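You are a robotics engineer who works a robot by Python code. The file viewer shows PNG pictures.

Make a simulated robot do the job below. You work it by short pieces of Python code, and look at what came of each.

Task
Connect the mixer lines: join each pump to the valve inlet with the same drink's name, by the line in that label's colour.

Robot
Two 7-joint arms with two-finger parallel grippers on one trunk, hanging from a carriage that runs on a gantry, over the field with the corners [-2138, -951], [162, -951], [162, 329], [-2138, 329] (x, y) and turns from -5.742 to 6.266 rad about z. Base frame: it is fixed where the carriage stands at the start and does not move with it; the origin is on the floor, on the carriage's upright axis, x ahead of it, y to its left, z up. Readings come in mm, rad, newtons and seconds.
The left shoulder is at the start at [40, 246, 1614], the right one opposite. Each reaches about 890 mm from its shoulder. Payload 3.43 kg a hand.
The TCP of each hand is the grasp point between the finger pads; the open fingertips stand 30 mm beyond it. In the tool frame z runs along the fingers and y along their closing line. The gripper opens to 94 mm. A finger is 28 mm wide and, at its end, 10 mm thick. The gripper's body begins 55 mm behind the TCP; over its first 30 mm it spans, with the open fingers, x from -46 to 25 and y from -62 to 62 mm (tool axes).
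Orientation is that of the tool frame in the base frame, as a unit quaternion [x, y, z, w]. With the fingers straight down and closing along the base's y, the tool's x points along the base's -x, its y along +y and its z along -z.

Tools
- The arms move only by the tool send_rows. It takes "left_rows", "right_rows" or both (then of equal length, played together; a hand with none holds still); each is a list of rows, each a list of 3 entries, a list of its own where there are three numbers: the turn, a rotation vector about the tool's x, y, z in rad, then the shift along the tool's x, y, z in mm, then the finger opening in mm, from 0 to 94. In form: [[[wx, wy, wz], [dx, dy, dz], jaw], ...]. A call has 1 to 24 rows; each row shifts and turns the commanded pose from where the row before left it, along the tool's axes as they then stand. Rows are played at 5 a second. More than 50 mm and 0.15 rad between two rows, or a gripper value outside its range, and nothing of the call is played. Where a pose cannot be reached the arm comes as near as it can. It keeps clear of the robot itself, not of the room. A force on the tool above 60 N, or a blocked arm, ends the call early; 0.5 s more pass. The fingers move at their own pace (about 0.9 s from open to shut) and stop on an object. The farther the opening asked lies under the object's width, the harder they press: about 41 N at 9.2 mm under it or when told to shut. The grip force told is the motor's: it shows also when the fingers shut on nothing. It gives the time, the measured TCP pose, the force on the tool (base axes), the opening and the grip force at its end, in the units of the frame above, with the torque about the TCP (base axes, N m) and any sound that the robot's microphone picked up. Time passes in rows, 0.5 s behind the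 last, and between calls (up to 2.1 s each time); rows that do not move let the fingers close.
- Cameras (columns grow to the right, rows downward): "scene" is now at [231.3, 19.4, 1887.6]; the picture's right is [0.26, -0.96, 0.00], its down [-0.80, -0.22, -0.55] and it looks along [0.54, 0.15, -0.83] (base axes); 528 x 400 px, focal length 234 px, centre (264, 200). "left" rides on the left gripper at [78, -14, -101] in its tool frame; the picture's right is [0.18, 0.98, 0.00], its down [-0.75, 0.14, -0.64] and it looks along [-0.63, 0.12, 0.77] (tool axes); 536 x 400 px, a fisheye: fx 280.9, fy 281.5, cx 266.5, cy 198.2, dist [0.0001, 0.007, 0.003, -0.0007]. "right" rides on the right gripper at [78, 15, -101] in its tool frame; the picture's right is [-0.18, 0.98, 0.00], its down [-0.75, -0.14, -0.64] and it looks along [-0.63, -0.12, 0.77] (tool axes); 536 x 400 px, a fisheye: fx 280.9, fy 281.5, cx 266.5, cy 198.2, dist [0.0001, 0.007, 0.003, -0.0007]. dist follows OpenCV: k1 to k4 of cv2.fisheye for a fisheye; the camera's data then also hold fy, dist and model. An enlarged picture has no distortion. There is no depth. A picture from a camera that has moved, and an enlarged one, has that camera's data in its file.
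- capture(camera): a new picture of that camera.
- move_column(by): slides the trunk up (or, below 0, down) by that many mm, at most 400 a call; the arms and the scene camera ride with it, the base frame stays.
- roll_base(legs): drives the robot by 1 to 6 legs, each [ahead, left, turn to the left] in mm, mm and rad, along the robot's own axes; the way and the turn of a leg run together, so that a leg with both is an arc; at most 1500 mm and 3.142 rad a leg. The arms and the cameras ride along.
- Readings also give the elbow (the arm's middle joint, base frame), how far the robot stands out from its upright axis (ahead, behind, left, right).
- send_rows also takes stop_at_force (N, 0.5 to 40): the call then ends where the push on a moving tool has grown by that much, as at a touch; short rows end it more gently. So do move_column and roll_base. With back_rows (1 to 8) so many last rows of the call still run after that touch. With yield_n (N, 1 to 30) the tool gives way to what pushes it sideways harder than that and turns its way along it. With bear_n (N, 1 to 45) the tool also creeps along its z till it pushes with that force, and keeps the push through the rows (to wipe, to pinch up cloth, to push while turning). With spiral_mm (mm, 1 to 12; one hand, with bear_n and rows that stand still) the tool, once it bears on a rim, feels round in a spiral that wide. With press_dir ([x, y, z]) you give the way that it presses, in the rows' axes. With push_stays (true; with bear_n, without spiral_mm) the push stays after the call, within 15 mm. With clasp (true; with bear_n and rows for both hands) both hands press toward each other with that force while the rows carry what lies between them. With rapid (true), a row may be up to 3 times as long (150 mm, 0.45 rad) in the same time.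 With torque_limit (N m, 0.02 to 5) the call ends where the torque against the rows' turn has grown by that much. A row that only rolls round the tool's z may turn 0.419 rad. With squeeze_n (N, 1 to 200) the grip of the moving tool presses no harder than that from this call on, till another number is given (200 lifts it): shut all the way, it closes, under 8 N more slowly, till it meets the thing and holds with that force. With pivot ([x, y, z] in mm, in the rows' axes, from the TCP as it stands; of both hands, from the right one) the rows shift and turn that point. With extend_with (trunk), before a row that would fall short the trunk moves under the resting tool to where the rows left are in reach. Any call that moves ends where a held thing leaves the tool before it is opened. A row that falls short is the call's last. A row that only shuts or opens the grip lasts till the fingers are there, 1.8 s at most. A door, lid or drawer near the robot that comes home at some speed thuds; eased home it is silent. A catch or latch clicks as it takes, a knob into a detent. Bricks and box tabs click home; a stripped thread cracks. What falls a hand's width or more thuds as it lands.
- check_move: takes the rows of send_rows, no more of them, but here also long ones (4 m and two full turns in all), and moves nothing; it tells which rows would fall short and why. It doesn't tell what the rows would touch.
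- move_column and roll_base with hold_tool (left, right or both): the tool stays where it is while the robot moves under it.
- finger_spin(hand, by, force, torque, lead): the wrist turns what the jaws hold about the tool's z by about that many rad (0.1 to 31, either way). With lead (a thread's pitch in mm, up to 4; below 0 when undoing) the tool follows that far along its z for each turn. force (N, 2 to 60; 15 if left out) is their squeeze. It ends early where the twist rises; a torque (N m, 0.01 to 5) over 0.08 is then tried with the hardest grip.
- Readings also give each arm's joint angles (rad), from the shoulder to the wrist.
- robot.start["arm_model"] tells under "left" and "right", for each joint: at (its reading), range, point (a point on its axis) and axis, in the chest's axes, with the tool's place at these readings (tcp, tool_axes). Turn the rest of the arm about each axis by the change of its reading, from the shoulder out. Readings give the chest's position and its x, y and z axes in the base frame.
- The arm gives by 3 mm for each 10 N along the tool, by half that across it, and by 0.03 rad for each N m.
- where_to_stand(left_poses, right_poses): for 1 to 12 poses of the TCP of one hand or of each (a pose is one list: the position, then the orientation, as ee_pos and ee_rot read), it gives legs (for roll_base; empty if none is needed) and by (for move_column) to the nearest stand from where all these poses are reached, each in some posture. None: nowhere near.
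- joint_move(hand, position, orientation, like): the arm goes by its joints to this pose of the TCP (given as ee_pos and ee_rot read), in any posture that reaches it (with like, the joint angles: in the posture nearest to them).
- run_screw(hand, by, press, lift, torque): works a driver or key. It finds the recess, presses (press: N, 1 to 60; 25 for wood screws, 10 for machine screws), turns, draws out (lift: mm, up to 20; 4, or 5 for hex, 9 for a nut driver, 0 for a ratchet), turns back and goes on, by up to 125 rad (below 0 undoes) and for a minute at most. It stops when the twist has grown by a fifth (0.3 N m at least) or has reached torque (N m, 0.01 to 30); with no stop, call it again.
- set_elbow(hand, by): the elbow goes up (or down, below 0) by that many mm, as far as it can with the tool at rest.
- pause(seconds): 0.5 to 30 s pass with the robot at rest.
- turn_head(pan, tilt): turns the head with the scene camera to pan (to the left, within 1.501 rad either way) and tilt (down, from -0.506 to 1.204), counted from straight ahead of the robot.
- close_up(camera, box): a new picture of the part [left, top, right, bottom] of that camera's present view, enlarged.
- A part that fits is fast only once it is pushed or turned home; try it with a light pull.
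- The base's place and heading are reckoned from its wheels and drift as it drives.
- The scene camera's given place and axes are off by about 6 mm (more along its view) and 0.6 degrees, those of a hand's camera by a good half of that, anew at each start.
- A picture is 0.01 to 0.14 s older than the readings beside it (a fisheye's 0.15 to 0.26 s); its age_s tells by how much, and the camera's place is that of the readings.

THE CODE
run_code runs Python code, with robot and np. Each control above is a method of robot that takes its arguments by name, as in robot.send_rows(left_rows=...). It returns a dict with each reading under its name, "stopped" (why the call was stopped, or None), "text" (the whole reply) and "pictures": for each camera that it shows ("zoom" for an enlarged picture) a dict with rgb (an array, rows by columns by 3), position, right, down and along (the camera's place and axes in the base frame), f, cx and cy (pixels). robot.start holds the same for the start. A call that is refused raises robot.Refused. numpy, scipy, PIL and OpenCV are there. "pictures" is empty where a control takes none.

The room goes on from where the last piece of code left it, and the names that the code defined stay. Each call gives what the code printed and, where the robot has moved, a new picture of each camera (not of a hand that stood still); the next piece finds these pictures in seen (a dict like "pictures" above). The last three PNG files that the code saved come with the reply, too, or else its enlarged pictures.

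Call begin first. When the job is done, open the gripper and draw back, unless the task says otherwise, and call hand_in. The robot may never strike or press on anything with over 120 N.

Request:
begin()

```text
The code runs in /workdir/runs/start0.
time_s: 0.0
left_ee_pos: [394.7, 304.3, 1325.4]
left_ee_rot: [0.001, 1.0, 0.0, 0.0]
left_contact_force: [0.2, -0.6, 0.0]
left_torque: [0.02, 0.01, 0.0]
left_gripper_width: 93.7
left_grasp_force: 0.1
left_joint angles: [-0.833, 2.337, 0.501, 2.171, -0.909, 0.15, 2.719]
left_elbow: [240.4, 479.6, 1758.8]
right_ee_pos: [293.6, -395.1, 1256.0]
right_ee_rot: [0.0, 1.0, -0.001, 0.0]
right_contact_force: [-0.1, -0.2, 0.4]
right_torque: [0.04, 0.01, 0.0]
right_gripper_width: 94.1
right_grasp_force: 0.0
right_joint angles: [-0.7, 1.827, 0.215, 2.283, -1.059, -0.162, 2.358]
right_elbow: [121.7, -570.7, 1664.0]
trunk travel left (down, up): [-767.0, 14.0]
robot x, y, heading: [-2.7, -2.0, -0.001]
stands out: [446.0, 94.0, 563.0, 652.0]
chest position: [-0.2, 0.3, 1613.5]
chest axes: [[1.0, 0.0, 0.0], [0.0, 1.0, 0.0], [0.0, 0.0, 1.0]]
head pan, tilt: [0.265, 0.983]
at 0 s; pictures: scene, right, left
```

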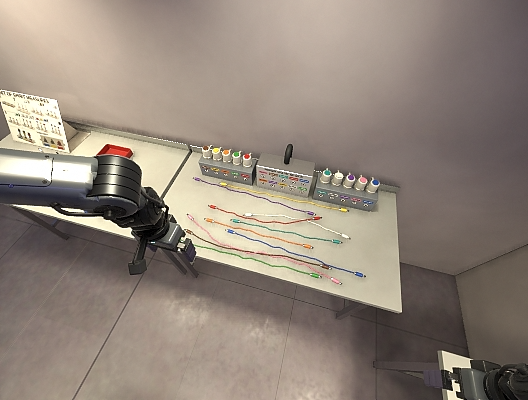

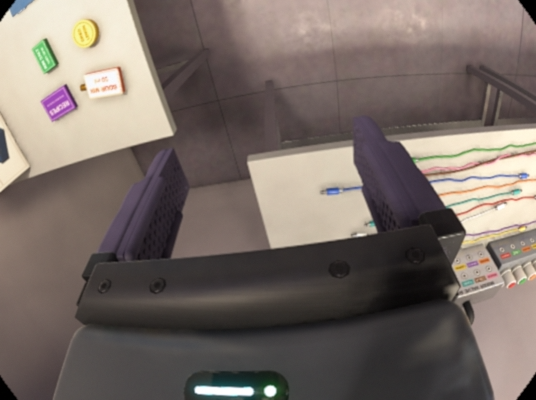

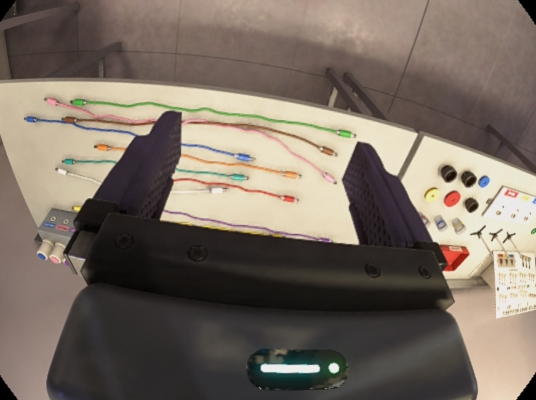

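```python
from PIL import Image
import json
print(robot.start.keys())
print({k:v for k,v in robot.start['pictures']['scene'].items() if k!='rgb'})
print(robot.start['arm_model'])
def save(p,name,scale=1):
    im=Image.fromarray(p['rgb'])
    if scale!=1: im=im.resize((int(im.width*scale),int(im.height*scale)),Image.LANCZOS)
    im.save(name)
r=robot.close_up(camera='scene',box=[170,130,410,310])
z=r['pictures']['zoom']; print({k:v for k,v in z.items() if k!='rgb'}, z['rgb'].shape)
save(z,'a.png')
r=robot.close_up(camera='scene',box=[245,140,325,200]); save(r['pictures']['zoom'],'b.png')
r=robot.close_up(camera='scene',box=[190,135,270,195]); save(r['pictures']['zoom'],'c.png')
```

```text
dict_keys(['stopped', 'text', 'time_s', 'left_ee_pos', 'left_ee_rot', 'left_contact_force', 'left_torque', 'left_gripper_width', 'left_grasp_force', 'left_joint angles', 'left_elbow', 'right_ee_pos', 'right_ee_rot', 'right_contact_force', 'right_torque', 'right_gripper_width', 'right_grasp_force', 'right_joint angles', 'right_elbow', 'trunk travel left (down, up)', 'robot x, y, heading', 'stands out', 'chest position', 'chest axes', 'head pan, tilt', 'pictures', 'arm_model'])
{'position': array([ 231.3,   19.4, 1887.6]), 'right': array([ 0.2626, -0.9649,  0.    ]), 'down': array([-0.8029, -0.2185, -0.5547]), 'along': array([ 0.5352,  0.1457, -0.8321]), 'f': 234.1, 'cx': 264.0, 'cy': 200.0, 'age_s': 0.024}
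{'left': {'at': [-0.832, 2.33769, 0.50039, 2.17171, -0.90932, 0.1508, 2.7187], 'range': [[-1.15192, 2.96706], [-0.40143, 2.56563], [-2.56563, 2.56563], [0.03491, 2.51327], [-1.46608, 1.46608], [-2.00713, 2.00713], [-3.00197, 3.00197]], 'point': [[40.0, 173.2, 0.0], [40.0, 246.2, 0.0], [92.1, 319.4, 47.5], [240.3, 479.7, 145.3], [383.9, 299.5, -21.9], [394.6, 304.3, -99.2], [394.6, 304.3, -154.2]], 'axis': [[0.0, -1.0, 0.0], [0.6734, 0.0, -0.7393], [-0.513, -0.7201, -0.4673], [-0.144, 0.6088, -0.7801], [-0.9016, -0.4058, -0.1502], [-0.4104, 0.9119, 0.0], [0.0, 0.0, 1.0]], 'slides': [False, False, False, False, False, False, False], 'tcp': [394.6, 304.3, -289.2], 'tool_axes': [[-1.0, 0.0, 0.0], [0.0, 1.0, 0.0], [0.0, 0.0, -1.0]]}, 'right': {'at': [-0.69935, 1.82684, 0.21415, 2.28359, -1.05889, -0.16284, 2.35846], 'range': [[-1.15192, 2.96706], [-0.40143, 2.56563], [-2.56563, 2.56563], [0.03491, 2.51327], [-1.46608, 1.46608], [-2.00713, 2.00713], [-3.00197, 3.00197]], 'point': [[40.0, -173.2, 0.0], [40.0, -246.2, 0.0], [56.6, -344.5, 19.7], [122.8, -572.3, 50.9], [302.9, -403.4, -91.0], [293.9, -394.5, -168.1], [293.9, -394.6, -223.1]], 'axis': [[0.0, -1.0, 0.0], [-0.7652, 0.0, 0.6437], [0.163, -0.9674, 0.1938], [0.4459, 0.2474, 0.8602], [0.6989, -0.6967, -0.1618], [0.706, 0.7083, -0.0002], [0.0001, -0.0004, -1.0]], 'slides': [False, False, False, False, False, False, False], 'tcp': [293.9, -394.6, -358.1], 'tool_axes': [[-1.0, 0.0007, -0.0001], [0.0007, 1.0, -0.0004], [0.0001, -0.0004, -1.0]]}}
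{'position': array([ 231.3,   19.4, 1887.6]), 'right': array([ 0.2626, -0.9649,  0.    ]), 'down': array([-0.8029, -0.2185, -0.5547]), 'along': array([ 0.5352,  0.1457, -0.8321]), 'f': 515.0, 'cx': 206.8, 'cy': 156.0, 'age_s': 0.024} (400, 528, 3)
at 0 s; pictures: a.png, b.png, c.png
```

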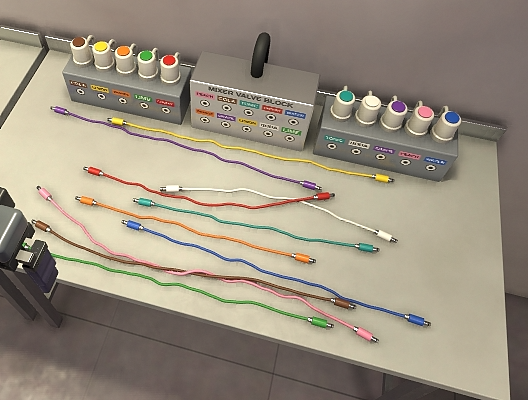

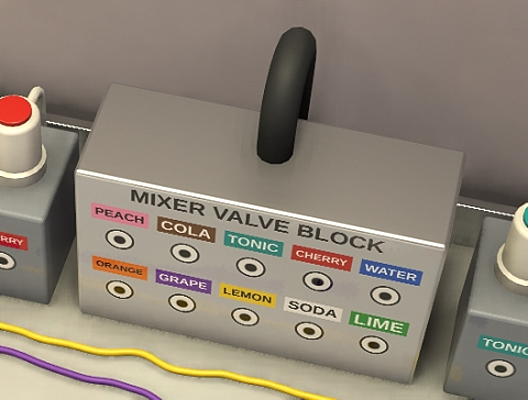

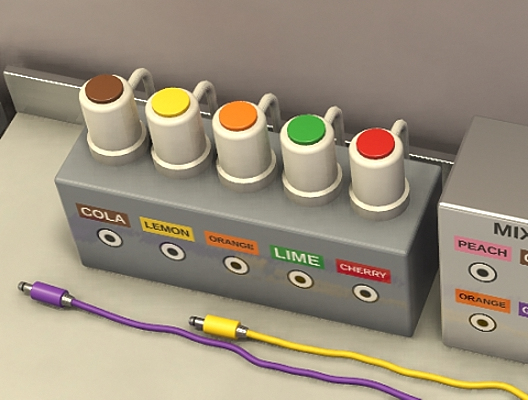

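```python
r=robot.close_up(camera='scene',box=[305,160,393,226]); save(r['pictures']['zoom'],'a.png',2)
r=robot.close_up(camera='scene',box=[175,165,295,285]); save(r['pictures']['zoom'],'b.png',2)
r=robot.close_up(camera='scene',box=[275,190,395,300]); save(r['pictures']['zoom'],'c.png',2)
print(r['text'])
```

```text
3.64 times; it has an f, cx and cy of its own
at 0 s; pictures: a.png, b.png, c.png
```

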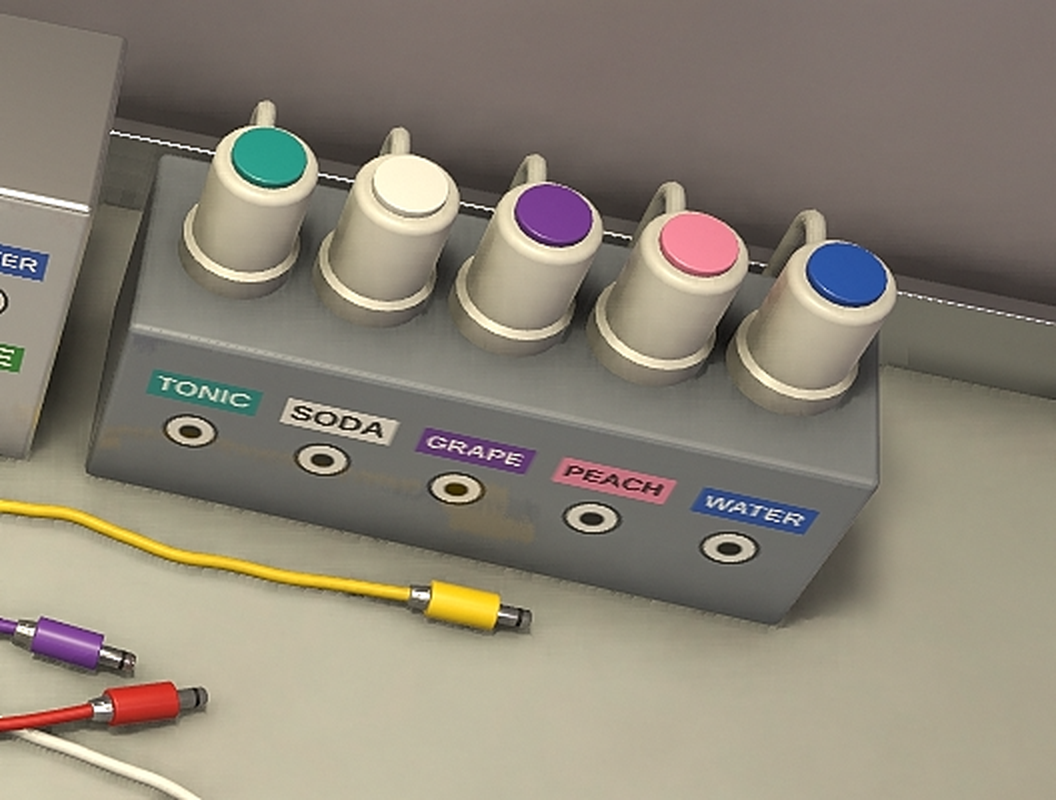

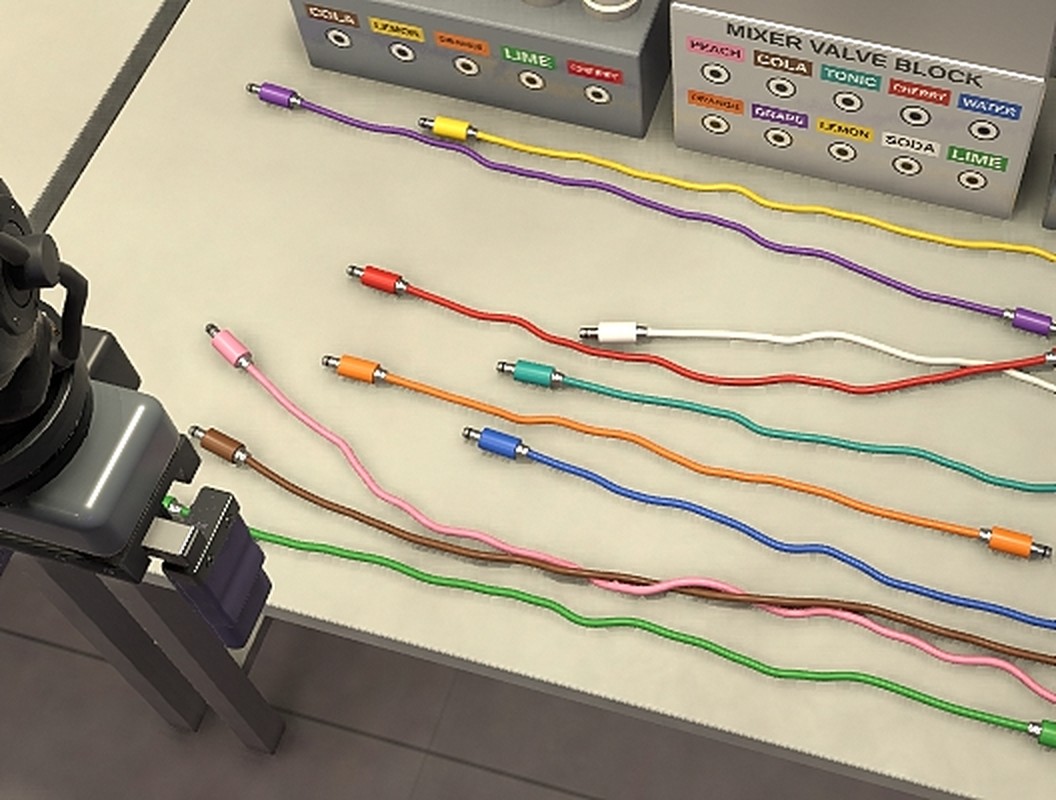

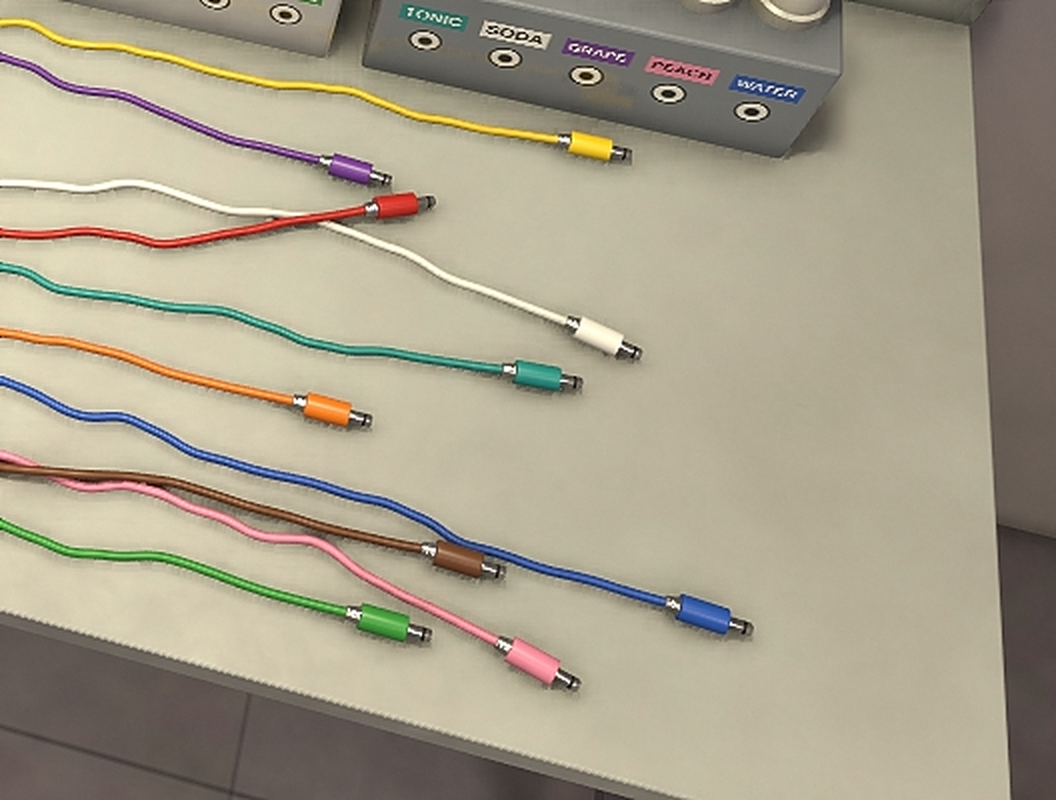

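```python
import cv2
from scipy.spatial.transform import Rotation as Rot
np.set_printoptions(precision=2,suppress=True,linewidth=160)
def ray(p,u,v):
    f=p['f']; fy=p.get('fy',f)
    if p.get('dist') is not None and 'fish' in str(p.get('model','')):
        K=np.array([[f,0,p['cx']],[0,fy,p['cy']],[0,0,1.]])
        x,y=cv2.fisheye.undistortPoints(np.array([[[u,v]]],float),K,np.array(p['dist'],float))[0,0]
    else:
        x=(u-p['cx'])/f; y=(v-p['cy'])/fy
    d=x*np.array(p['right'])+y*np.array(p['down'])+np.array(p['along'])
    return np.array(p['position'],float),d/np.linalg.norm(d)
def proj(p,X):
    X=np.atleast_2d(np.array(X,float))-p['position']
    c=np.stack([X@p['right'],X@p['down'],X@p['along']],1)
    f=p['f']; fy=p.get('fy',f)
    if p.get('dist') is not None and 'fish' in str(p.get('model','')):
        r=np.hypot(c[:,0],c[:,1]); th=np.arctan2(r,c[:,2]); k=p['dist']
        td=th*(1+k[0]*th**2+k[1]*th**4+k[2]*th**6+k[3]*th**8)
        s=td/np.maximum(r,1e-9)
        return np.stack([p['cx']+f*c[:,0]*s,p['cy']+fy*c[:,1]*s],1)
    return np.stack([p['cx']+f*c[:,0]/c[:,2],p['cy']+fy*c[:,1]/c[:,2]],1)
def tri(rays):
    A=np.zeros((3,3));b=np.zeros(3)
    for o,d in rays:
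        M=np.eye(3)-np.outer(d,d);A+=M;b+=M@o
    X=np.linalg.solve(A,b)
    return X,[float(np.linalg.norm(np.cross(X-o,d))) for o,d in rays]
def hit(p,u,v,val,ax=2):
    o,d=ray(p,u,v); return o+d*(val-o[ax])/d[ax]
S=robot.start['pictures']
print({k:v for k,v in S['left'].items() if k!='rgb'})
for n,a,b in [('blueR',(359,274),(31,120)),('pinkR',(336,281),(52,102)),('greenR',(315,275),(78,103)),('orangeL',(209,220),(290,174)),('redL',(212,207),(289,199))]:
    print(n,tri([ray(S['scene'],*a),ray(S['left'],*b)]))
print(tri([ray(S['scene'],359,274),ray(S['left'],31,120),ray(S['right'],333,191)]))
```

```text
{'position': array([ 317.6,  288.8, 1423.4]), 'right': array([-0.18,  0.98,  0.  ]), 'down': array([0.75, 0.14, 0.64]), 'along': array([ 0.63,  0.12, -0.77]), 'f': 280.9, 'cx': 266.5, 'cy': 198.2, 'fy': 281.5, 'dist': array([ 0.  ,  0.01,  0.  , -0.  ]), 'model': 'fisheye', 'age_s': 0.224}
blueR (array([ 627.4 , -302.11,  859.12]), [0.031890124581494594, 0.03189012458148457])
pinkR (array([ 571.38, -208.09,  859.58]), [0.5846658398964936, 0.5846658398964913])
greenR (array([ 568.97, -116.51,  868.07]), [0.7086502752168551, 0.708650275216861])
orangeL (array([693.76, 422.04, 870.43]), [7.4526763914846565, 7.45267639148483])
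redL (array([770.86, 438.08, 868.27]), [6.162155530399788, 6.162155530399768])
(array([ 628.42, -302.51,  860.34]), [1.5417229159237336, 1.6080319028064332, 3.110888573934942])
at 0 s; pictures: none, as the robot has not moved
```

```python
zR=robot.close_up(camera='scene',box=[305,160,393,226])['pictures']['zoom']
zV=robot.close_up(camera='scene',box=[245,140,325,200])['pictures']['zoom']
zL=robot.close_up(camera='scene',box=[190,135,270,195])['pictures']['zoom']
for z,pts in [(zR,[(87/2,472/2),(780/2,624/2)]),(zV,[(412,383)]),(zL,[(80,266),(412,339),(442,346)])]:
    for q in pts: print(hit(z,*q,852))
print('table corners',hit(S['scene'],402,312,852),hit(S['scene'],396,194,852),hit(S['scene'],191,152,852),hit(S['scene'],200,257,852))
X=925
for n,q in zip(['tonic','soda','grape','peach','water'],[(190,431),(323,460),(456,489),(592,519),(730,549)]): print(n,hit(zR,q[0]/2,q[1]/2,X,0))
for n,q in zip('cola lemon orange lime cherry'.split(),[(109,238),(172,252),(236,266),(300,280),(365,293)]): print(n,hit(zL,*q,X,0))
for n,q in zip('peach cola tonic cherry water orange grape lemon soda lime'.split(),[(120,239),(185,253),(251,267),(318,281),(385,296),(118,289),(181,303),(245,317),(309,331),(374,345)]): print(n,hit(zV,*q,X,0))
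```

```text
[971.13 -45.8  852.  ]
[ 971.   -344.49  852.  ]
[972.51 -19.63 852.  ]
[970.32 587.64 852.  ]
[970.05 286.92 852.  ]
[969.62 260.6  852.  ]
table corners [ 519.92 -478.49  852.  ] [1122.51 -477.92  852.  ] [1122.13  727.79  852.  ] [518.17 400.9  852.  ]
tonic [925.   -75.97 959.47]
soda [ 925.   -129.12  959.26]
grape [ 925.   -181.57  959.06]
peach [ 925.   -234.54  958.64]
water [ 925.   -287.49  958.49]
cola [925.   517.4  960.89]
lemon [925.   464.53 960.35]
orange [925.   411.41 960.1 ]
lime [925.   358.96 959.85]
cherry [925.   306.24 961.12]
peach [ 925.    212.31 1016.1 ]
cola [ 925.    163.56 1015.78]
tonic [ 925.    114.68 1015.7 ]
cherry [ 925.     65.71 1015.86]
water [ 925.     17.21 1014.91]
orange [925.   214.07 956.18]
grape [925.   164.69 955.69]
lemon [925.   115.12 955.47]
soda [925.    66.15 955.26]
lime [925.    17.05 955.31]
at 0 s; pictures: 008_zoom.png, 009_zoom.png, 010_zoom.png
```

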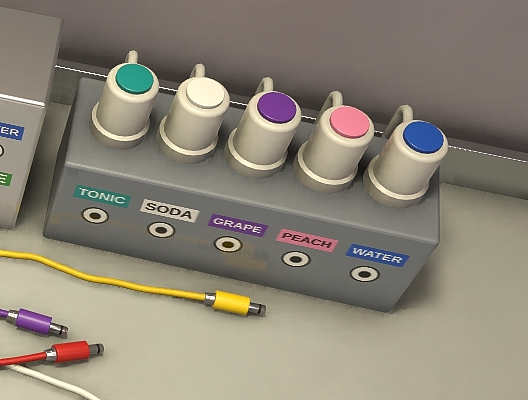

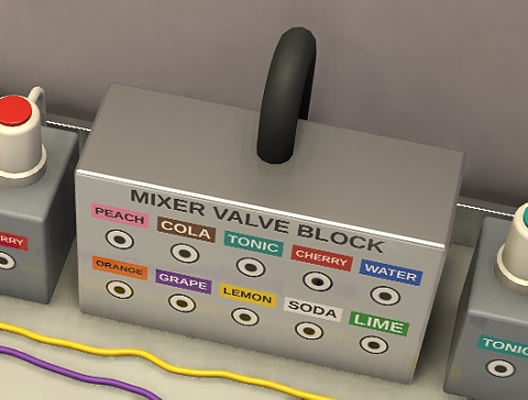

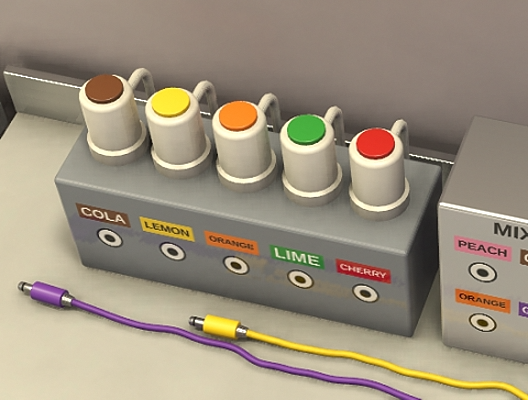

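```python
X=971
sock0={}
for n,q in zip(['tonic','soda','grape','peach','water'],[(190,431),(323,460),(456,489),(592,519),(730,549)]): sock0['P'+n]=hit(zR,q[0]/2,q[1]/2,X,0)
for n,q in zip('cola lemon orange lime cherry'.split(),[(109,238),(172,252),(236,266),(300,280),(365,293)]): sock0['P'+n]=hit(zL,*q,X,0)
for n,q in zip('peach cola tonic cherry water orange grape lemon soda lime'.split(),[(120,239),(185,253),(251,267),(318,281),(385,296),(118,289),(181,303),(245,317),(309,331),(374,345)]): sock0['V'+n]=hit(zV,*q,X,0)
for k,v in sock0.items(): print(k,v)
print('valve top',hit(zV,76,170,X,0),hit(zV,446,247,X,0))
print('rack top',hit(zR,133/2,327/2,X,0),hit(zR,877/2,485/2,X,0))
zA=robot.close_up(camera='scene',box=[175,165,295,285])['pictures']['zoom']
zB=robot.close_up(camera='scene',box=[275,190,395,300])['pictures']['zoom']
for n,(t,c,b) in dict(purple=((247,88),(276,96),(303,104)),yellow=((420,122),(450,128),(480,134)),red=((347,270),(378,280),(407,289)),white=((580,333),(615,333),(650,333)),teal=((498,367),(531,374),(565,380)),orange=((323,360),(356,368),(387,377)),blue=((463,432),(498,442),(529,453)),pink=((208,324),(230,346),(250,367)),brown=((190,430),(220,444),(247,459))).items():
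    T,C,B=[hit(zA,q[0]/2,q[1]/2,860) for q in (t,c,b)]; print('L',n,T,C,B,np.linalg.norm(T-B))
for n,(t,c,b) in dict(yellow=((632,155),(591,147),(558,140)),purple=((392,180),(352,169),(320,160)),red=((437,201),(397,205),(365,210)),white=((641,354),(600,337),(567,321)),teal=((582,383),(538,376),(502,369)),orange=((372,421),(328,409),(294,400)),brown=((505,573),(459,559),(423,548)),blue=((753,629),(704,614),(667,602)),green=((432,635),(384,622),(346,611)),pink=((580,685),(533,662),(497,641))).items():
    T,C,B=[hit(zB,q[0]/2,q[1]/2,860) for q in (t,c,b)]; print('R',n,T,C,B,np.linalg.norm(T-B))
```

```text
Ptonic [971.   -82.3  897.92]
Psoda [ 971.   -138.97  897.7 ]
Pgrape [ 971.   -194.89  897.49]
Ppeach [ 971.   -251.38  897.03]
Pwater [ 971.   -307.84  896.88]
Pcola [971.   550.43 899.43]
Plemon [971.   494.04 898.87]
Porange [971.   437.41 898.6 ]
Plime [971.   381.47 898.33]
Pcherry [971.   325.26 899.68]
Vpeach [971.   225.11 958.32]
Vcola [971.   173.12 957.97]
Vtonic [971.   121.   957.89]
Vcherry [971.    68.78 958.06]
Vwater [971.    17.07 957.04]
Vorange [971.   226.98 894.41]
Vgrape [971.   174.33 893.89]
Vlemon [971.   121.47 893.66]
Vsoda [971.    69.25 893.43]
Vlime [971.    16.89 893.49]
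valve top [ 971.    258.74 1027.58] [ 971.    -17.31 1026.41]
rack top [971.   -46.36 959.52] [ 971.   -342.81  958.86]
L purple [929.4  624.27 860.  ] [927.87 597.08 860.  ] [925.91 571.7  860.  ] 52.68092636080506
L yellow [933.82 470.18 860.  ] [934.47 443.9  860.  ] [935.12 417.75 860.  ] 52.440715498699845
L red [782.57 471.8  860.  ] [780.35 445.01 860.  ] [778.59 420.26 860.  ] 51.699577744943035
L white [776.39 279.03 860.  ] [783.36 253.4  860.  ] [790.34 227.76 860.  ] 53.132239475029515
L teal [732.34 329.13 860.  ] [733.2  303.35 860.  ] [735.05 277.26 860.  ] 51.947959190697446
L orange [703.48 457.93 860.  ] [703.64 431.37 860.  ] [702.61 406.11 860.  ] 51.82044906427212
L blue [674.75 335.48 860.  ] [673.85 308.12 860.  ] [671.45 283.5  860.  ] 52.08890035094875
L pink [709.49 554.95 860.  ] [696.23 530.49 860.  ] [683.59 508.27 860.  ] 53.38046312061819
L brown [623.93 528.35 860.  ] [619.34 502.32 860.  ] [613.49 478.33 860.  ] 51.09862673404334
R yellow [ 939.74 -239.56  860.  ] [ 938.84 -211.23  860.  ] [ 938.57 -188.26  860.  ] 51.31047921763357
R purple [875.24 -79.73 860.  ] [876.75 -51.48 860.  ] [878.12 -28.69 860.  ] 51.12259814484388
R red [ 866.72 -112.11  860.  ] [856.31 -85.9  860.  ] [846.6 -65.2 860. ] 51.038471952545734
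R white [ 787.16 -255.47  860.  ] [ 792.41 -228.68  860.  ] [ 798.38 -206.74  860.  ] 50.00706308986033
R teal [ 756.46 -219.96  860.  ] [ 753.9  -192.03  860.  ] [ 752.69 -168.98  860.  ] 51.12282800857982
R orange [694.91 -92.79 860.  ] [695.6  -64.36 860.  ] [695.96 -42.27 860.  ] 50.53407813877659
R brown [ 618.99 -185.19  860.  ] [ 620.27 -157.22  860.  ] [ 621.3  -135.15  860.  ] 50.09199511162287
R blue [ 624.02 -331.32  860.  ] [ 625.43 -302.76  860.  ] [ 626.92 -280.99  860.  ] 50.41484754861749
R green [ 570.29 -147.3   860.  ] [ 570.42 -118.65  860.  ] [570.94 -95.74 860.  ] 51.56503390175748
R pink [ 564.19 -234.61  860.  ] [ 570.24 -206.78  860.  ] [ 576.91 -184.97  860.  ] 51.24638717797987
at 0 s; pictures: 011_zoom.png, 012_zoom.png
```

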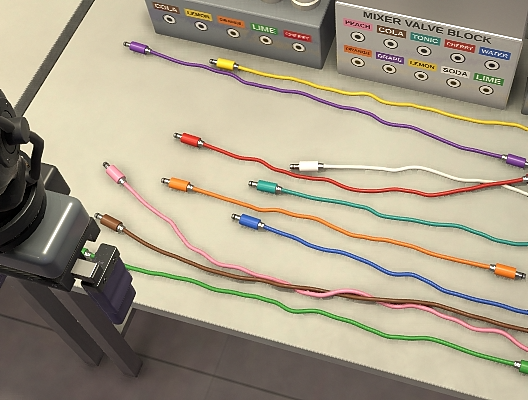

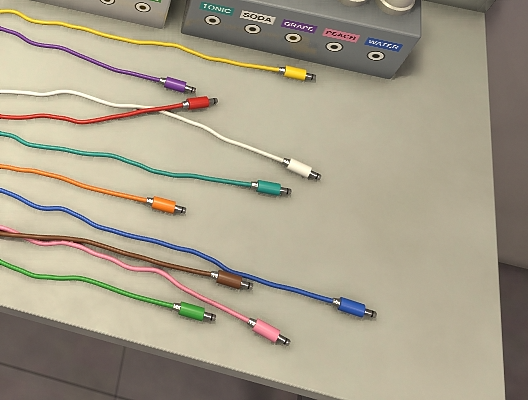

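```python
import time
r=robot.close_up(camera='scene',box=[110,180,230,290]); save(r['pictures']['zoom'],'a.png',2)
r=robot.close_up(camera='left',box=[60,90,260,260]); save(r['pictures']['zoom'],'b.png',1.5)
print({k:v for k,v in r['pictures']['zoom'].items() if k!='rgb'})
print([m for m in dir(robot) if not m.startswith('_')])
```

```text
{'position': array([ 317.6,  288.8, 1423.4]), 'right': array([-0.18,  0.98,  0.  ]), 'down': array([0.75, 0.14, 0.64]), 'along': array([ 0.63,  0.12, -0.77]), 'f': 571.4, 'cx': 549.1, 'cy': 333.0, 'age_s': 0.224}
['Refused', 'start']
at 0 s; pictures: a.png, b.png
```

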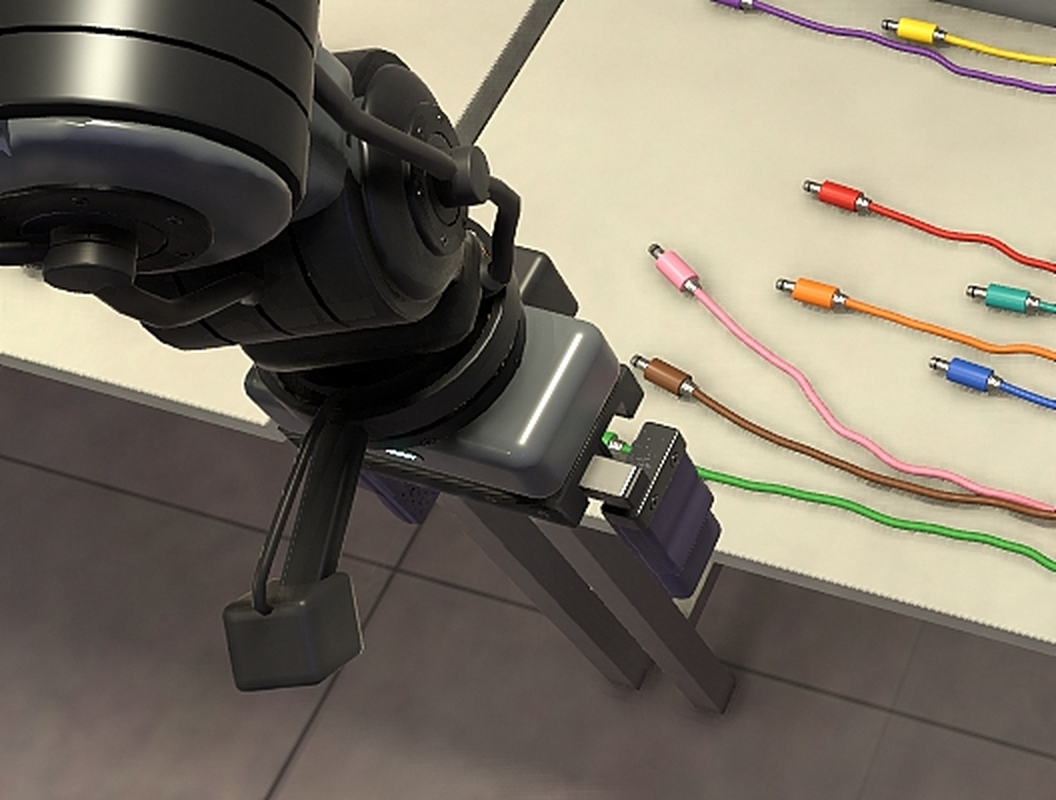

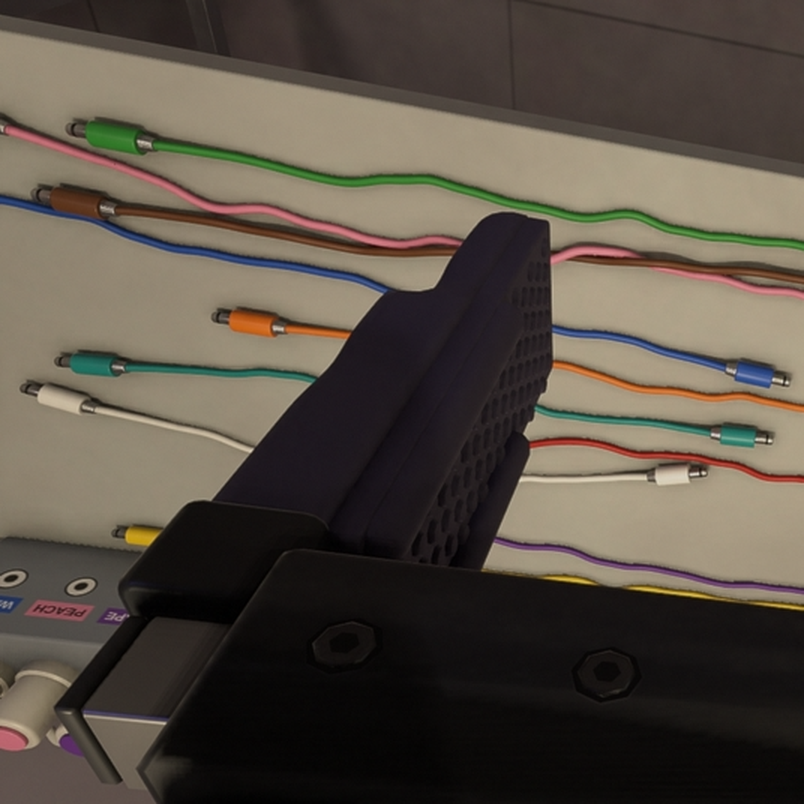

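```python
ST=dict(robot.start)
def upd(r):
    for k,v in r.items():
        if k not in('pictures',): ST[k]=v
    return r
def pose(h): return np.array(ST[h+'_ee_pos'],float),Rot.from_quat(ST[h+'_ee_rot'])
JAW={'left':94.,'right':94.}
def Rtool(yaw,tilt):
    # yaw: heading of plug tip (deg from +x), tilt: fingers lean toward that heading
    return Rot.from_euler('z',yaw,degrees=True)*Rot.from_euler('y',-tilt,degrees=True)*Rot.from_quat([0,1,0,0])
def mkrows(p0,R0,p1,R1,jaw,step=40,astep=0.13,n=None):
    rv=(R0.inv()*R1).as_rotvec(); d=np.array(p1,float)-p0
    if n is None: n=max(1,int(np.ceil(max(np.linalg.norm(d)/step,np.linalg.norm(rv)/astep))))
    rows=[]
    for i in range(n):
        Ri=R0*Rot.from_rotvec(rv*i/n)
        rows.append([[float(x) for x in rv/n],[float(x) for x in Ri.inv().apply(d/n)],float(jaw)])
    return rows
def brief(r,hs=('left','right')):
    for h in hs:
        print(h,np.array(r[h+'_ee_pos']),'F',np.array(r[h+'_contact_force']),'T',np.array(r[h+'_torque']),'w',r[h+'_gripper_width'],'g',r[h+'_grasp_force'])
    if r.get('stopped'): print('STOPPED',r['stopped'])
def qpose(p,R): return [float(x) for x in p]+[float(x) for x in R.as_quat()]
print(Rtool(0,30).as_matrix())
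for y in (550,325,225,17):
    print('L',y,robot.where_to_stand(left_poses=[qpose([935,y,915],Rtool(0,30)),qpose([860,y,1020],Rtool(0,30))])['text'])
print(robot.where_to_stand(left_poses=[qpose([935,494,915],Rtool(0,30)),qpose([935,435,880],Rtool(90,30))],right_poses=[qpose([935,121,915],Rtool(0,30)),qpose([935,-200,880],Rtool(-90,30))])['text'])
```

```text
[[-0.87  0.    0.5 ]
 [ 0.    1.    0.  ]
 [-0.5   0.   -0.87]]
L 550 legs: [[162.4, 150.0, 0.0], [0.0, 0.0, -0.524]]
by: -500.0
L 325 legs: [[162.4, 0.0, 0.0], [0.0, 0.0, -0.524]]
by: -400.0
L 225 legs: [[162.4, 0.0, 0.0], [0.0, 0.0, -0.524]]
by: -400.0
L 17 legs: [[150.0, -75.0, 0.0], [0.0, 0.0, -0.524]]
by: -400.0
legs: None
by: None
at 0 s; pictures: scene
```

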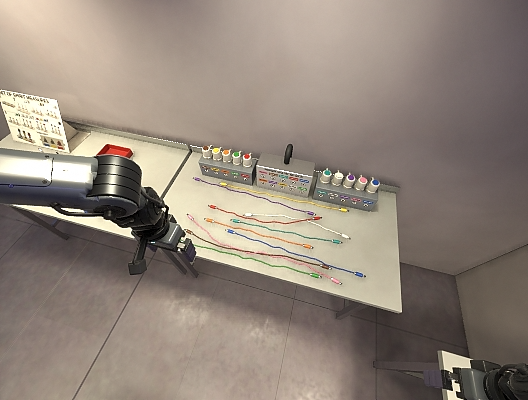

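```python
from scipy.optimize import least_squares
AM=robot.start['arm_model']
def rodr(a,t):
    K=np.array([[0,-a[2],a[1]],[a[2],0,-a[0]],[-a[1],a[0],0]]); return np.eye(3)+np.sin(t)*K+(1-np.cos(t))*K@K
MD={h:dict(at=np.array(AM[h]['at']),pt=np.array(AM[h]['point']),ax=np.array([np.array(a)/np.linalg.norm(a) for a in AM[h]['axis']]),tcp=np.array(AM[h]['tcp']),R=Rot.from_matrix(np.array(AM[h]['tool_axes']).T).as_matrix(),rg=np.array(AM[h]['range'])) for h in('left','right')}
def fk(h,q,full=False):
    m=MD[h]; R=np.eye(3); t=np.zeros(3); P=[];A=[]
    for i in range(7):
        P.append(R@m['pt'][i]+t);A.append(R@m['ax'][i])
        Ri=rodr(m['ax'][i],q[i]-m['at'][i]); ti=m['pt'][i]-Ri@m['pt'][i]
        t=R@ti+t; R=R@Ri
    p=R@m['tcp']+t; Rt=R@m['R']
    return (p,Rt,np.array(P),np.array(A)) if full else (p,Rt)
def ik(h,p,R,q0,it=80,marg=0.03):
    m=MD[h]; q=np.array(q0,float); lo=m['rg'][:,0]+marg; hi=m['rg'][:,1]-marg; W=200.
    q=np.clip(q,lo,hi)
    for k in range(it):
        pp,Rt,P,A=fk(h,q,True)
        e=np.r_[p-pp,W*Rot.from_matrix(R@Rt.T).as_rotvec()]
        if np.linalg.norm(e)<0.3: break
        J=np.vstack([np.cross(A,pp-P).T,W*A.T])
        act=np.ones(7)
        for _ in range(3):
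            Ja=J*act; dq=Ja.T@np.linalg.solve(Ja@Ja.T+400*np.eye(6),e)
            bad=((q>=hi-1e-6)&(dq>0))|((q<=lo+1e-6)&(dq<0))
            if not bad.any(): break
            act[bad]=0
        dq*=min(1,0.3/max(1e-9,np.abs(dq).max()))
        q=np.clip(q+dq,lo,hi)
    return q,np.linalg.norm(e)
def to_chest(stand,p,R):
    x,y,th,z=stand; Rz=rodr([0,0,1],th)
    return Rz.T@(np.array(p,float)-[x,y,z]),Rz.T@R.as_matrix()
rng=np.random.default_rng(0)
def reach(h,stand,p,R,tries=4,q0=None):
    pc,Rc=to_chest(stand,p,R); best=None
    for k in range(tries):
        q=(MD[h]['at'] if q0 is None else q0) if k==0 else rng.uniform(MD[h]['rg'][:,0],MD[h]['rg'][:,1])*0.5+0.5*MD[h]['at']
        q,e=ik(h,pc,Rc,q)
        if best is None or e<best[1]: best=(q,e)
        if e<1: break
    return best
t=time.time()
for tilt in (15,25,35,45):
  for z in (1100,1200,1300):
    print(tilt,z,[round(reach('left',(160,0,0,z),[935,246+dy,920],Rtool(0,tilt))[1]) for dy in(-300,-200,-100,0,100,200)], 'turned',[round(reach('left',(160,0,-0.5,z),[935,246+dy,920],Rtool(0,tilt))[1]) for dy in(-300,-200,-100,0,100,200)])
print(time.time()-t)
```

```text
15 1100 [41, 179, 0, 0, 72, 64] turned [0, 0, 0, 0, 0, 0]
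15 1200 [45, 205, 0, 0, 95, 15] turned [64, 0, 0, 0, 0, 0]
15 1300 [62, 32, 28, 8, 28, 32] turned [108, 0, 0, 0, 11, 0]
25 1100 [15, 166, 0, 0, 50, 40] turned [0, 0, 0, 0, 0, 0]
25 1200 [253, 0, 0, 104, 0, 0] turned [0, 0, 0, 0, 0, 0]
25 1300 [48, 11, 0, 143, 133, 11] turned [0, 0, 21, 0, 0, 0]
35 1100 [0, 154, 0, 57, 29, 19] turned [21, 0, 0, 0, 0, 0]
35 1200 [246, 0, 0, 92, 0, 0] turned [0, 0, 0, 0, 0, 0]
35 1300 [292, 0, 0, 0, 0, 0] turned [0, 0, 0, 1, 0, 0]
45 1100 [208, 0, 0, 0, 0, 1] turned [0, 0, 0, 0, 0, 0]
45 1200 [243, 0, 0, 0, 57, 0] turned [0, 0, 0, 0, 0, 0]
45 1300 [12, 0, 0, 0, 0, 0] turned [0, 57, 0, 0, 0, 0]
26.217710971832275
at 0 s; pictures: none, as the robot has not moved
```

```python
def bfk(h,Q):
    m=MD[h]; n=len(Q); R=np.tile(np.eye(3),(n,1,1)); t=np.zeros((n,3)); P=np.zeros((n,7,3));A=np.zeros((n,7,3))
    for i in range(7):
        a=m['ax'][i]; K=np.array([[0,-a[2],a[1]],[a[2],0,-a[0]],[-a[1],a[0],0]])
        P[:,i]=R@m['pt'][i]+t; A[:,i]=R@a
        d=(Q[:,i]-m['at'][i])[:,None,None]
        Ri=np.eye(3)+np.sin(d)*K+(1-np.cos(d))*(K@K); ti=m['pt'][i]-Ri@m['pt'][i]
        t=np.einsum('nij,nj->ni',R,ti)+t; R=R@Ri
    return R@m['tcp']+t,R@m['R'],P,A
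def bik(h,p,R,n=60,it=50,marg=0.03,Q0=None):
    m=MD[h]; lo=m['rg'][:,0]+marg; hi=m['rg'][:,1]-marg; W=200.
    Q=rng.uniform(lo,hi,(n,7)) if Q0 is None else np.clip(np.array(Q0,float),lo,hi)
    for k in range(it):
        pp,Rt,P,A=bfk(h,Q)
        e=np.concatenate([p-pp,W*Rot.from_matrix(R@Rt.transpose(0,2,1)).as_rotvec()],1)
        J=np.concatenate([np.cross(A,pp[:,None]-P),W*A],2).transpose(0,2,1)
        act=np.ones((len(Q),1,7))
        for _ in range(2):
            Ja=J*act; dq=(Ja.transpose(0,2,1)@np.linalg.solve(Ja@Ja.transpose(0,2,1)+200*np.eye(6),e[...,None]))[...,0]
            bad=((Q>=hi-1e-6)&(dq>0))|((Q<=lo+1e-6)&(dq<0)); act=act*(~bad)[:,None,:]
        dq*=np.minimum(1,0.4/np.maximum(1e-9,np.abs(dq).max(1)))[:,None]
        Q=np.clip(Q+dq,lo,hi)
    E=np.linalg.norm(e,axis=1); return Q,E,P
def sols(h,stand,p,R,n=60):
    pc,Rc=to_chest(stand,p,R); Q,E,P=bik(h,pc,Rc,n); ok=E<1
    rg=MD[h]['rg']; mg=np.minimum(Q-rg[:,0],rg[:,1]-Q).min(1)
    o=np.argsort(-mg[ok]); return Q[ok][o],mg[ok][o],P[ok][o][:,3]
def RB(yaw,tilt,roll=0): # camera on the far side; roll about the plug axis
    return Rot.from_euler('z',yaw,degrees=True)*Rot.from_euler('x',roll,degrees=True)*Rot.from_euler('y',-tilt,degrees=True)*Rot.from_quat([1,0,0,0])
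print(RB(0,35).as_matrix())
t=time.time()
for nm,R in (('A',Rtool(0,30)),('B',RB(0,35))):
  for st in ((160,0,0,1200),(160,0,0,1280),(160,0,-0.5,1200),(160,0,-0.5,1300),(160,0,-0.5,1400)):
    Q,mg,El=sols('left',st,[940,220,915],R)
    print(nm,st,len(Q)); 
    for i in range(min(2,len(Q))): print('    ',Q[i],round(mg[i],2),El[i])
print(time.time()-t)
```

```text
[[ 0.82  0.    0.57]
 [ 0.   -1.    0.  ]
 [ 0.57  0.   -0.82]]
A (160, 0, 0, 1200) 24
     [ 1.1   0.19 -0.41  0.72 -0.82 -1.06  1.01] 0.59 [ 351.13  297.15 -127.89]
     [ 1.09  0.19 -0.4   0.72 -0.81 -1.06  1.  ] 0.59 [ 350.86  296.82 -128.69]
A (160, 0, 0, 1280) 31
     [ 1.01  0.15 -0.42  0.62 -0.56 -0.94  0.79] 0.55 [ 340.7   283.72 -154.68]
     [ 0.99  0.13 -0.36  0.64 -0.5  -0.98  0.7 ] 0.53 [ 337.34  279.95 -161.89]
A (160, 0, -0.5, 1200) 31
     [ 1.69  1.21 -1.9   1.44 -0.97 -0.28  2.26] 0.5 [187.45 552.73   7.4 ]
     [ 0.54  0.3   0.61  1.47 -0.82 -1.55  0.63] 0.45 [ 224.79  365.04 -259.77]
A (160, 0, -0.5, 1300) 32
     [ 0.37  0.34  0.48  1.37 -0.48 -1.29  0.46] 0.71 [ 179.64  371.47 -283.83]
     [ 1.36  1.15 -1.76  1.32 -0.76 -0.31  2.19] 0.71 [201.33 542.93 -40.99]
A (160, 0, -0.5, 1400) 28
     [ 0.32  0.51  0.17  1.11 -0.5  -0.94  0.76] 0.92 [ 160.44  417.66 -268.05]
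     [ 0.33  0.59  0.07  1.09 -0.57 -0.89  0.92] 0.89 [ 159.71  435.75 -255.92]
B (160, 0, 0, 1200) 40
     [ 1.06  0.26 -0.54  0.84 -0.82 -0.95 -2.  ] 0.64 [ 343.01  317.71 -137.22]
     [ 1.07  0.26 -0.54  0.84 -0.83 -0.95 -2.  ] 0.64 [ 343.06  317.79 -137.06]
B (160, 0, 0, 1280) 33
     [ 1.38  0.28 -1.72  0.66 -0.73 -0.19 -1.21] 0.63 [367.03 309.54 -69.25]
     [ 1.18  0.29 -1.11  0.65 -0.75 -0.53 -1.68] 0.62 [ 353.03  315.7  -113.75]
B (160, 0, -0.5, 1200) 45
     [ 1.77  1.24 -2.03  1.52 -0.85 -0.34 -0.86] 0.54 [176.51 557.58  12.92]
     [ 1.17  1.26 -1.23  1.49 -1.   -0.48 -1.02] 0.47 [164.87 559.9  -41.89]
B (160, 0, -0.5, 1300) 36
     [ 1.29  1.19 -1.71  1.39 -0.66 -0.41 -0.98] 0.8 [187.37 549.21 -47.14]
     [ 1.11  1.19 -1.46  1.38 -0.7  -0.45 -1.06] 0.76 [179.19 549.87 -64.58]
B (160, 0, -0.5, 1400) 43
     [ 0.9   1.04 -1.41  1.16 -0.48 -0.41 -1.18] 0.98 [ 196.91  523.59 -119.13]
     [ 0.83  1.04 -1.29  1.15 -0.5  -0.43 -1.23] 0.97 [ 191.46  522.92 -127.44]
1.2904284000396729
at 0 s; pictures: none, as the robot has not moved
```

```python
r=upd(robot.turn_head(pan=-1.3,tilt=0.8)); p=robot.capture(camera='scene')['pictures']['scene']; save(p,'a.png',1.6); pR=p
r=upd(robot.turn_head(pan=0,tilt=1.2)); p=robot.capture(camera='scene')['pictures']['scene']; save(p,'b.png',1.6)
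print(r['text'])
```

```text
time_s: 3.9
left_ee_pos: [394.7, 304.3, 1325.4]
left_ee_rot: [0.001, 1.0, 0.0, 0.0]
left_contact_force: [-0.7, -0.8, 0.7]
left_torque: [0.02, 0.03, -0.01]
left_gripper_width: 93.7
left_grasp_force: 0.0
left_joint angles: [-0.833, 2.337, 0.501, 2.171, -0.909, 0.15, 2.719]
left_elbow: [240.4, 479.6, 1758.8]
right_ee_pos: [293.6, -395.1, 1256.0]
right_ee_rot: [0.0, 1.0, -0.001, 0.0]
right_contact_force: [0.2, -0.4, -0.4]
right_torque: [-0.02, 0.0, 0.01]
right_gripper_width: 94.1
right_grasp_force: 0.1
right_joint angles: [-0.7, 1.827, 0.215, 2.283, -1.059, -0.162, 2.358]
right_elbow: [121.7, -570.7, 1664.0]
trunk travel left (down, up): [-767.0, 14.0]
robot x, y, heading: [-2.7, -2.0, -0.001]
stands out: [446.0, 94.0, 563.0, 652.0]
chest position: [-0.2, 0.3, 1613.5]
chest axes: [[1.0, 0.0, 0.0], [0.0, 1.0, 0.0], [0.0, 0.0, 1.0]]
head pan, tilt: [0.0, 1.201]
at 4 s; pictures: scene, a.png, b.png
```

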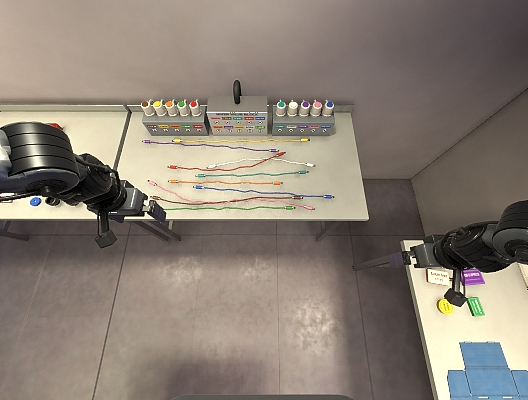

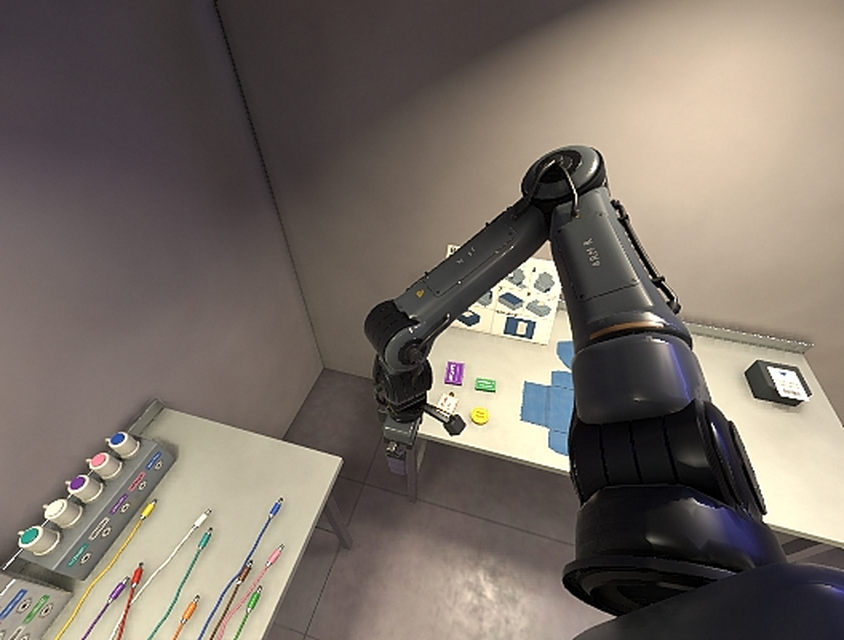

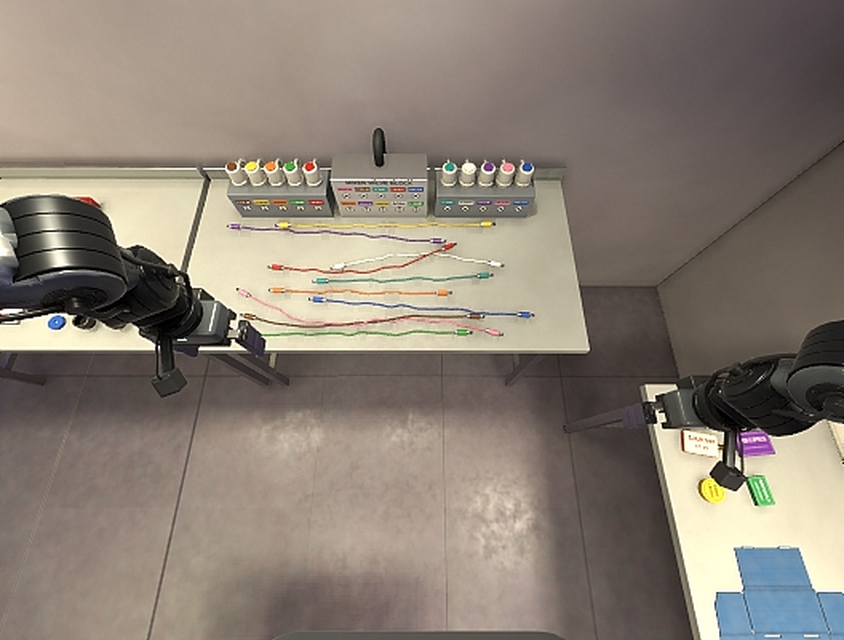

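```python
def stand():
    c=ST['chest position']; return (c[0],c[1],ST['robot x, y, heading'][2],c[2])
for h,s in(('left',1),('right',-1)):
    Q,mg,El=sols(h,stand(),[520,s*260,1400],RB(0,35))
    for i in range(0,min(len(Q),12),2): print(h,Q[i],round(mg[i],2),El[i])
```

```text
left [ 2.03  0.95 -2.09  2.15 -1.06 -0.41 -0.46] 0.36 [242.62 506.82  82.34]
left [ 2.2   0.87 -2.32  2.16 -0.92 -0.37 -0.41] 0.25 [242.57 491.21 121.21]
left [-0.82  2.36  0.65  2.17 -0.8  -0.34 -0.37] 0.2 [242.89 470.93 155.21]
left [-0.76  2.43  0.55  2.17 -0.72 -0.32 -0.34] 0.14 [243.24 455.69 174.81]
left [-1.03  2.22  0.95  2.15 -1.   -0.39 -0.44] 0.12 [242.54 500.51 100.28]
left [-0.74  2.46  0.52  2.18 -0.68 -0.31 -0.32] 0.11 [243.43 448.74 182.61]
right [ 2.14  0.9  -2.24  2.15 -0.97 -0.38 -0.43] 0.33 [ 242.96 -497.16  107.75]
right [-0.81  2.38  0.63  2.17 -0.78 -0.33 -0.36] 0.19 [ 243.37 -467.62  159.39]
right [-0.77  2.42  0.57  2.17 -0.73 -0.32 -0.34] 0.15 [ 243.58 -458.12  171.56]
right [ 2.3   0.8  -2.46  2.16 -0.82 -0.34 -0.38] 0.11 [ 243.2  -475.39  148.21]
right [-0.72  2.49  0.48  2.18 -0.65 -0.3  -0.31] 0.08 [ 244.03 -440.96  190.33]
right [ 2.32  0.77 -2.5   2.17 -0.79 -0.33 -0.37] 0.07 [ 243.31 -469.78  156.39]
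at 4 s; pictures: none, as the robot has not moved
```

```python
for h,s in(('left',1),('right',-1)):
    P=[560,s*270,1380];R=RB(0,35)
    Q,mg,El=sols(h,stand(),P,R,n=100)
    c=[q for q in Q if q[0]>0.5]
    print(c[0])
    try:
        r=upd(robot.joint_move(hand=h,position=P,orientation=list(map(float,R.as_quat())),like=list(map(float,c[0]))))
        brief(r,[h]); print(r[h+'_joint angles'],r[h+'_elbow'],r['time_s'])
    except robot.Refused as e: print('REF',e)
```

```text
[ 1.91  0.94 -2.03  1.99 -0.99 -0.41 -0.6 ]
left [ 560.8  269.3 1380.5] F [-0.1 -0.6  1. ] T [-0.03 -0.01  0.03] w 93.7 g 0.1
[1.854, 0.949, -1.95, 1.984, -1.033, -0.421, -0.62] [255.5, 505.9, 1662.1] 10.1
[ 1.96  0.92 -2.08  2.   -0.97 -0.4  -0.58]
right [ 560.4 -269.6 1379.4] F [ 0.  -0.2  0.4] T [0.02 0.   0.04] w 94.1 g 0.3
[-0.799, 2.545, 0.436, 2.03, -0.543, -0.264, -0.375] [266.2, -428.7, 1794.0] 16.1
at 16 s; pictures: scene, right, left
```

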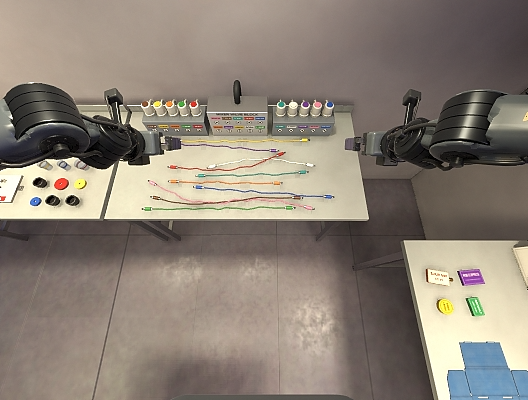

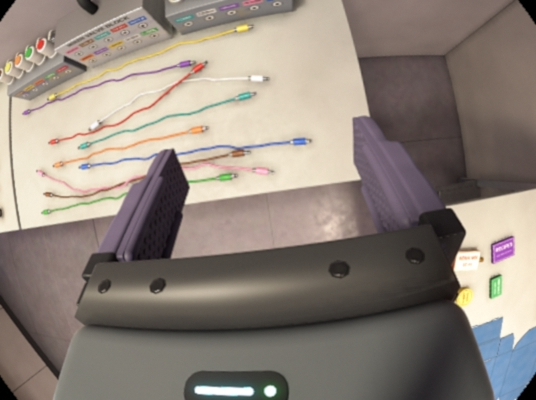

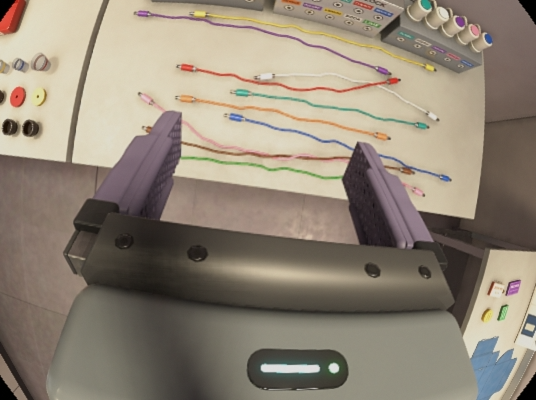

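```python
try:
    r=upd(robot.joint_move(hand='right',position=[560,-270,1380],orientation=list(map(float,RB(0,35).as_quat())),like=[1.6,1.0,-1.7,1.98,-1.15,-0.43,-0.7]))
    brief(r,['right']); print(r['right_joint angles'],r['right_elbow'],r['time_s'])
except robot.Refused as e: print('REF',e)
print(r['text'][:300])
```

```text
right [ 560.  -269.8 1380.7] F [ 0.1 -0.2 -0.2] T [0.05 0.02 0.  ] w 94.1 g 0.1
[1.609, 0.986, -1.642, 1.97, -1.159, -0.494, -0.675] [253.5, -509.5, 1624.1] 21.7
time_s: 21.7
left_ee_pos: [560.4, 269.2, 1380.2]
left_ee_rot: [0.954, -0.001, 0.301, -0.001]
left_contact_force: [0.6, 0.6, 0.4]
left_torque: [0.0, 0.01, 0.01]
left_gripper_width: 93.7
left_grasp_force: 0.0
left_joint angles: [1.859, 0.948, -1.97, 1.988, -1.016, -0.428, -0.618]
left_elbow: [255.5, 5
at 22 s; pictures: scene
```

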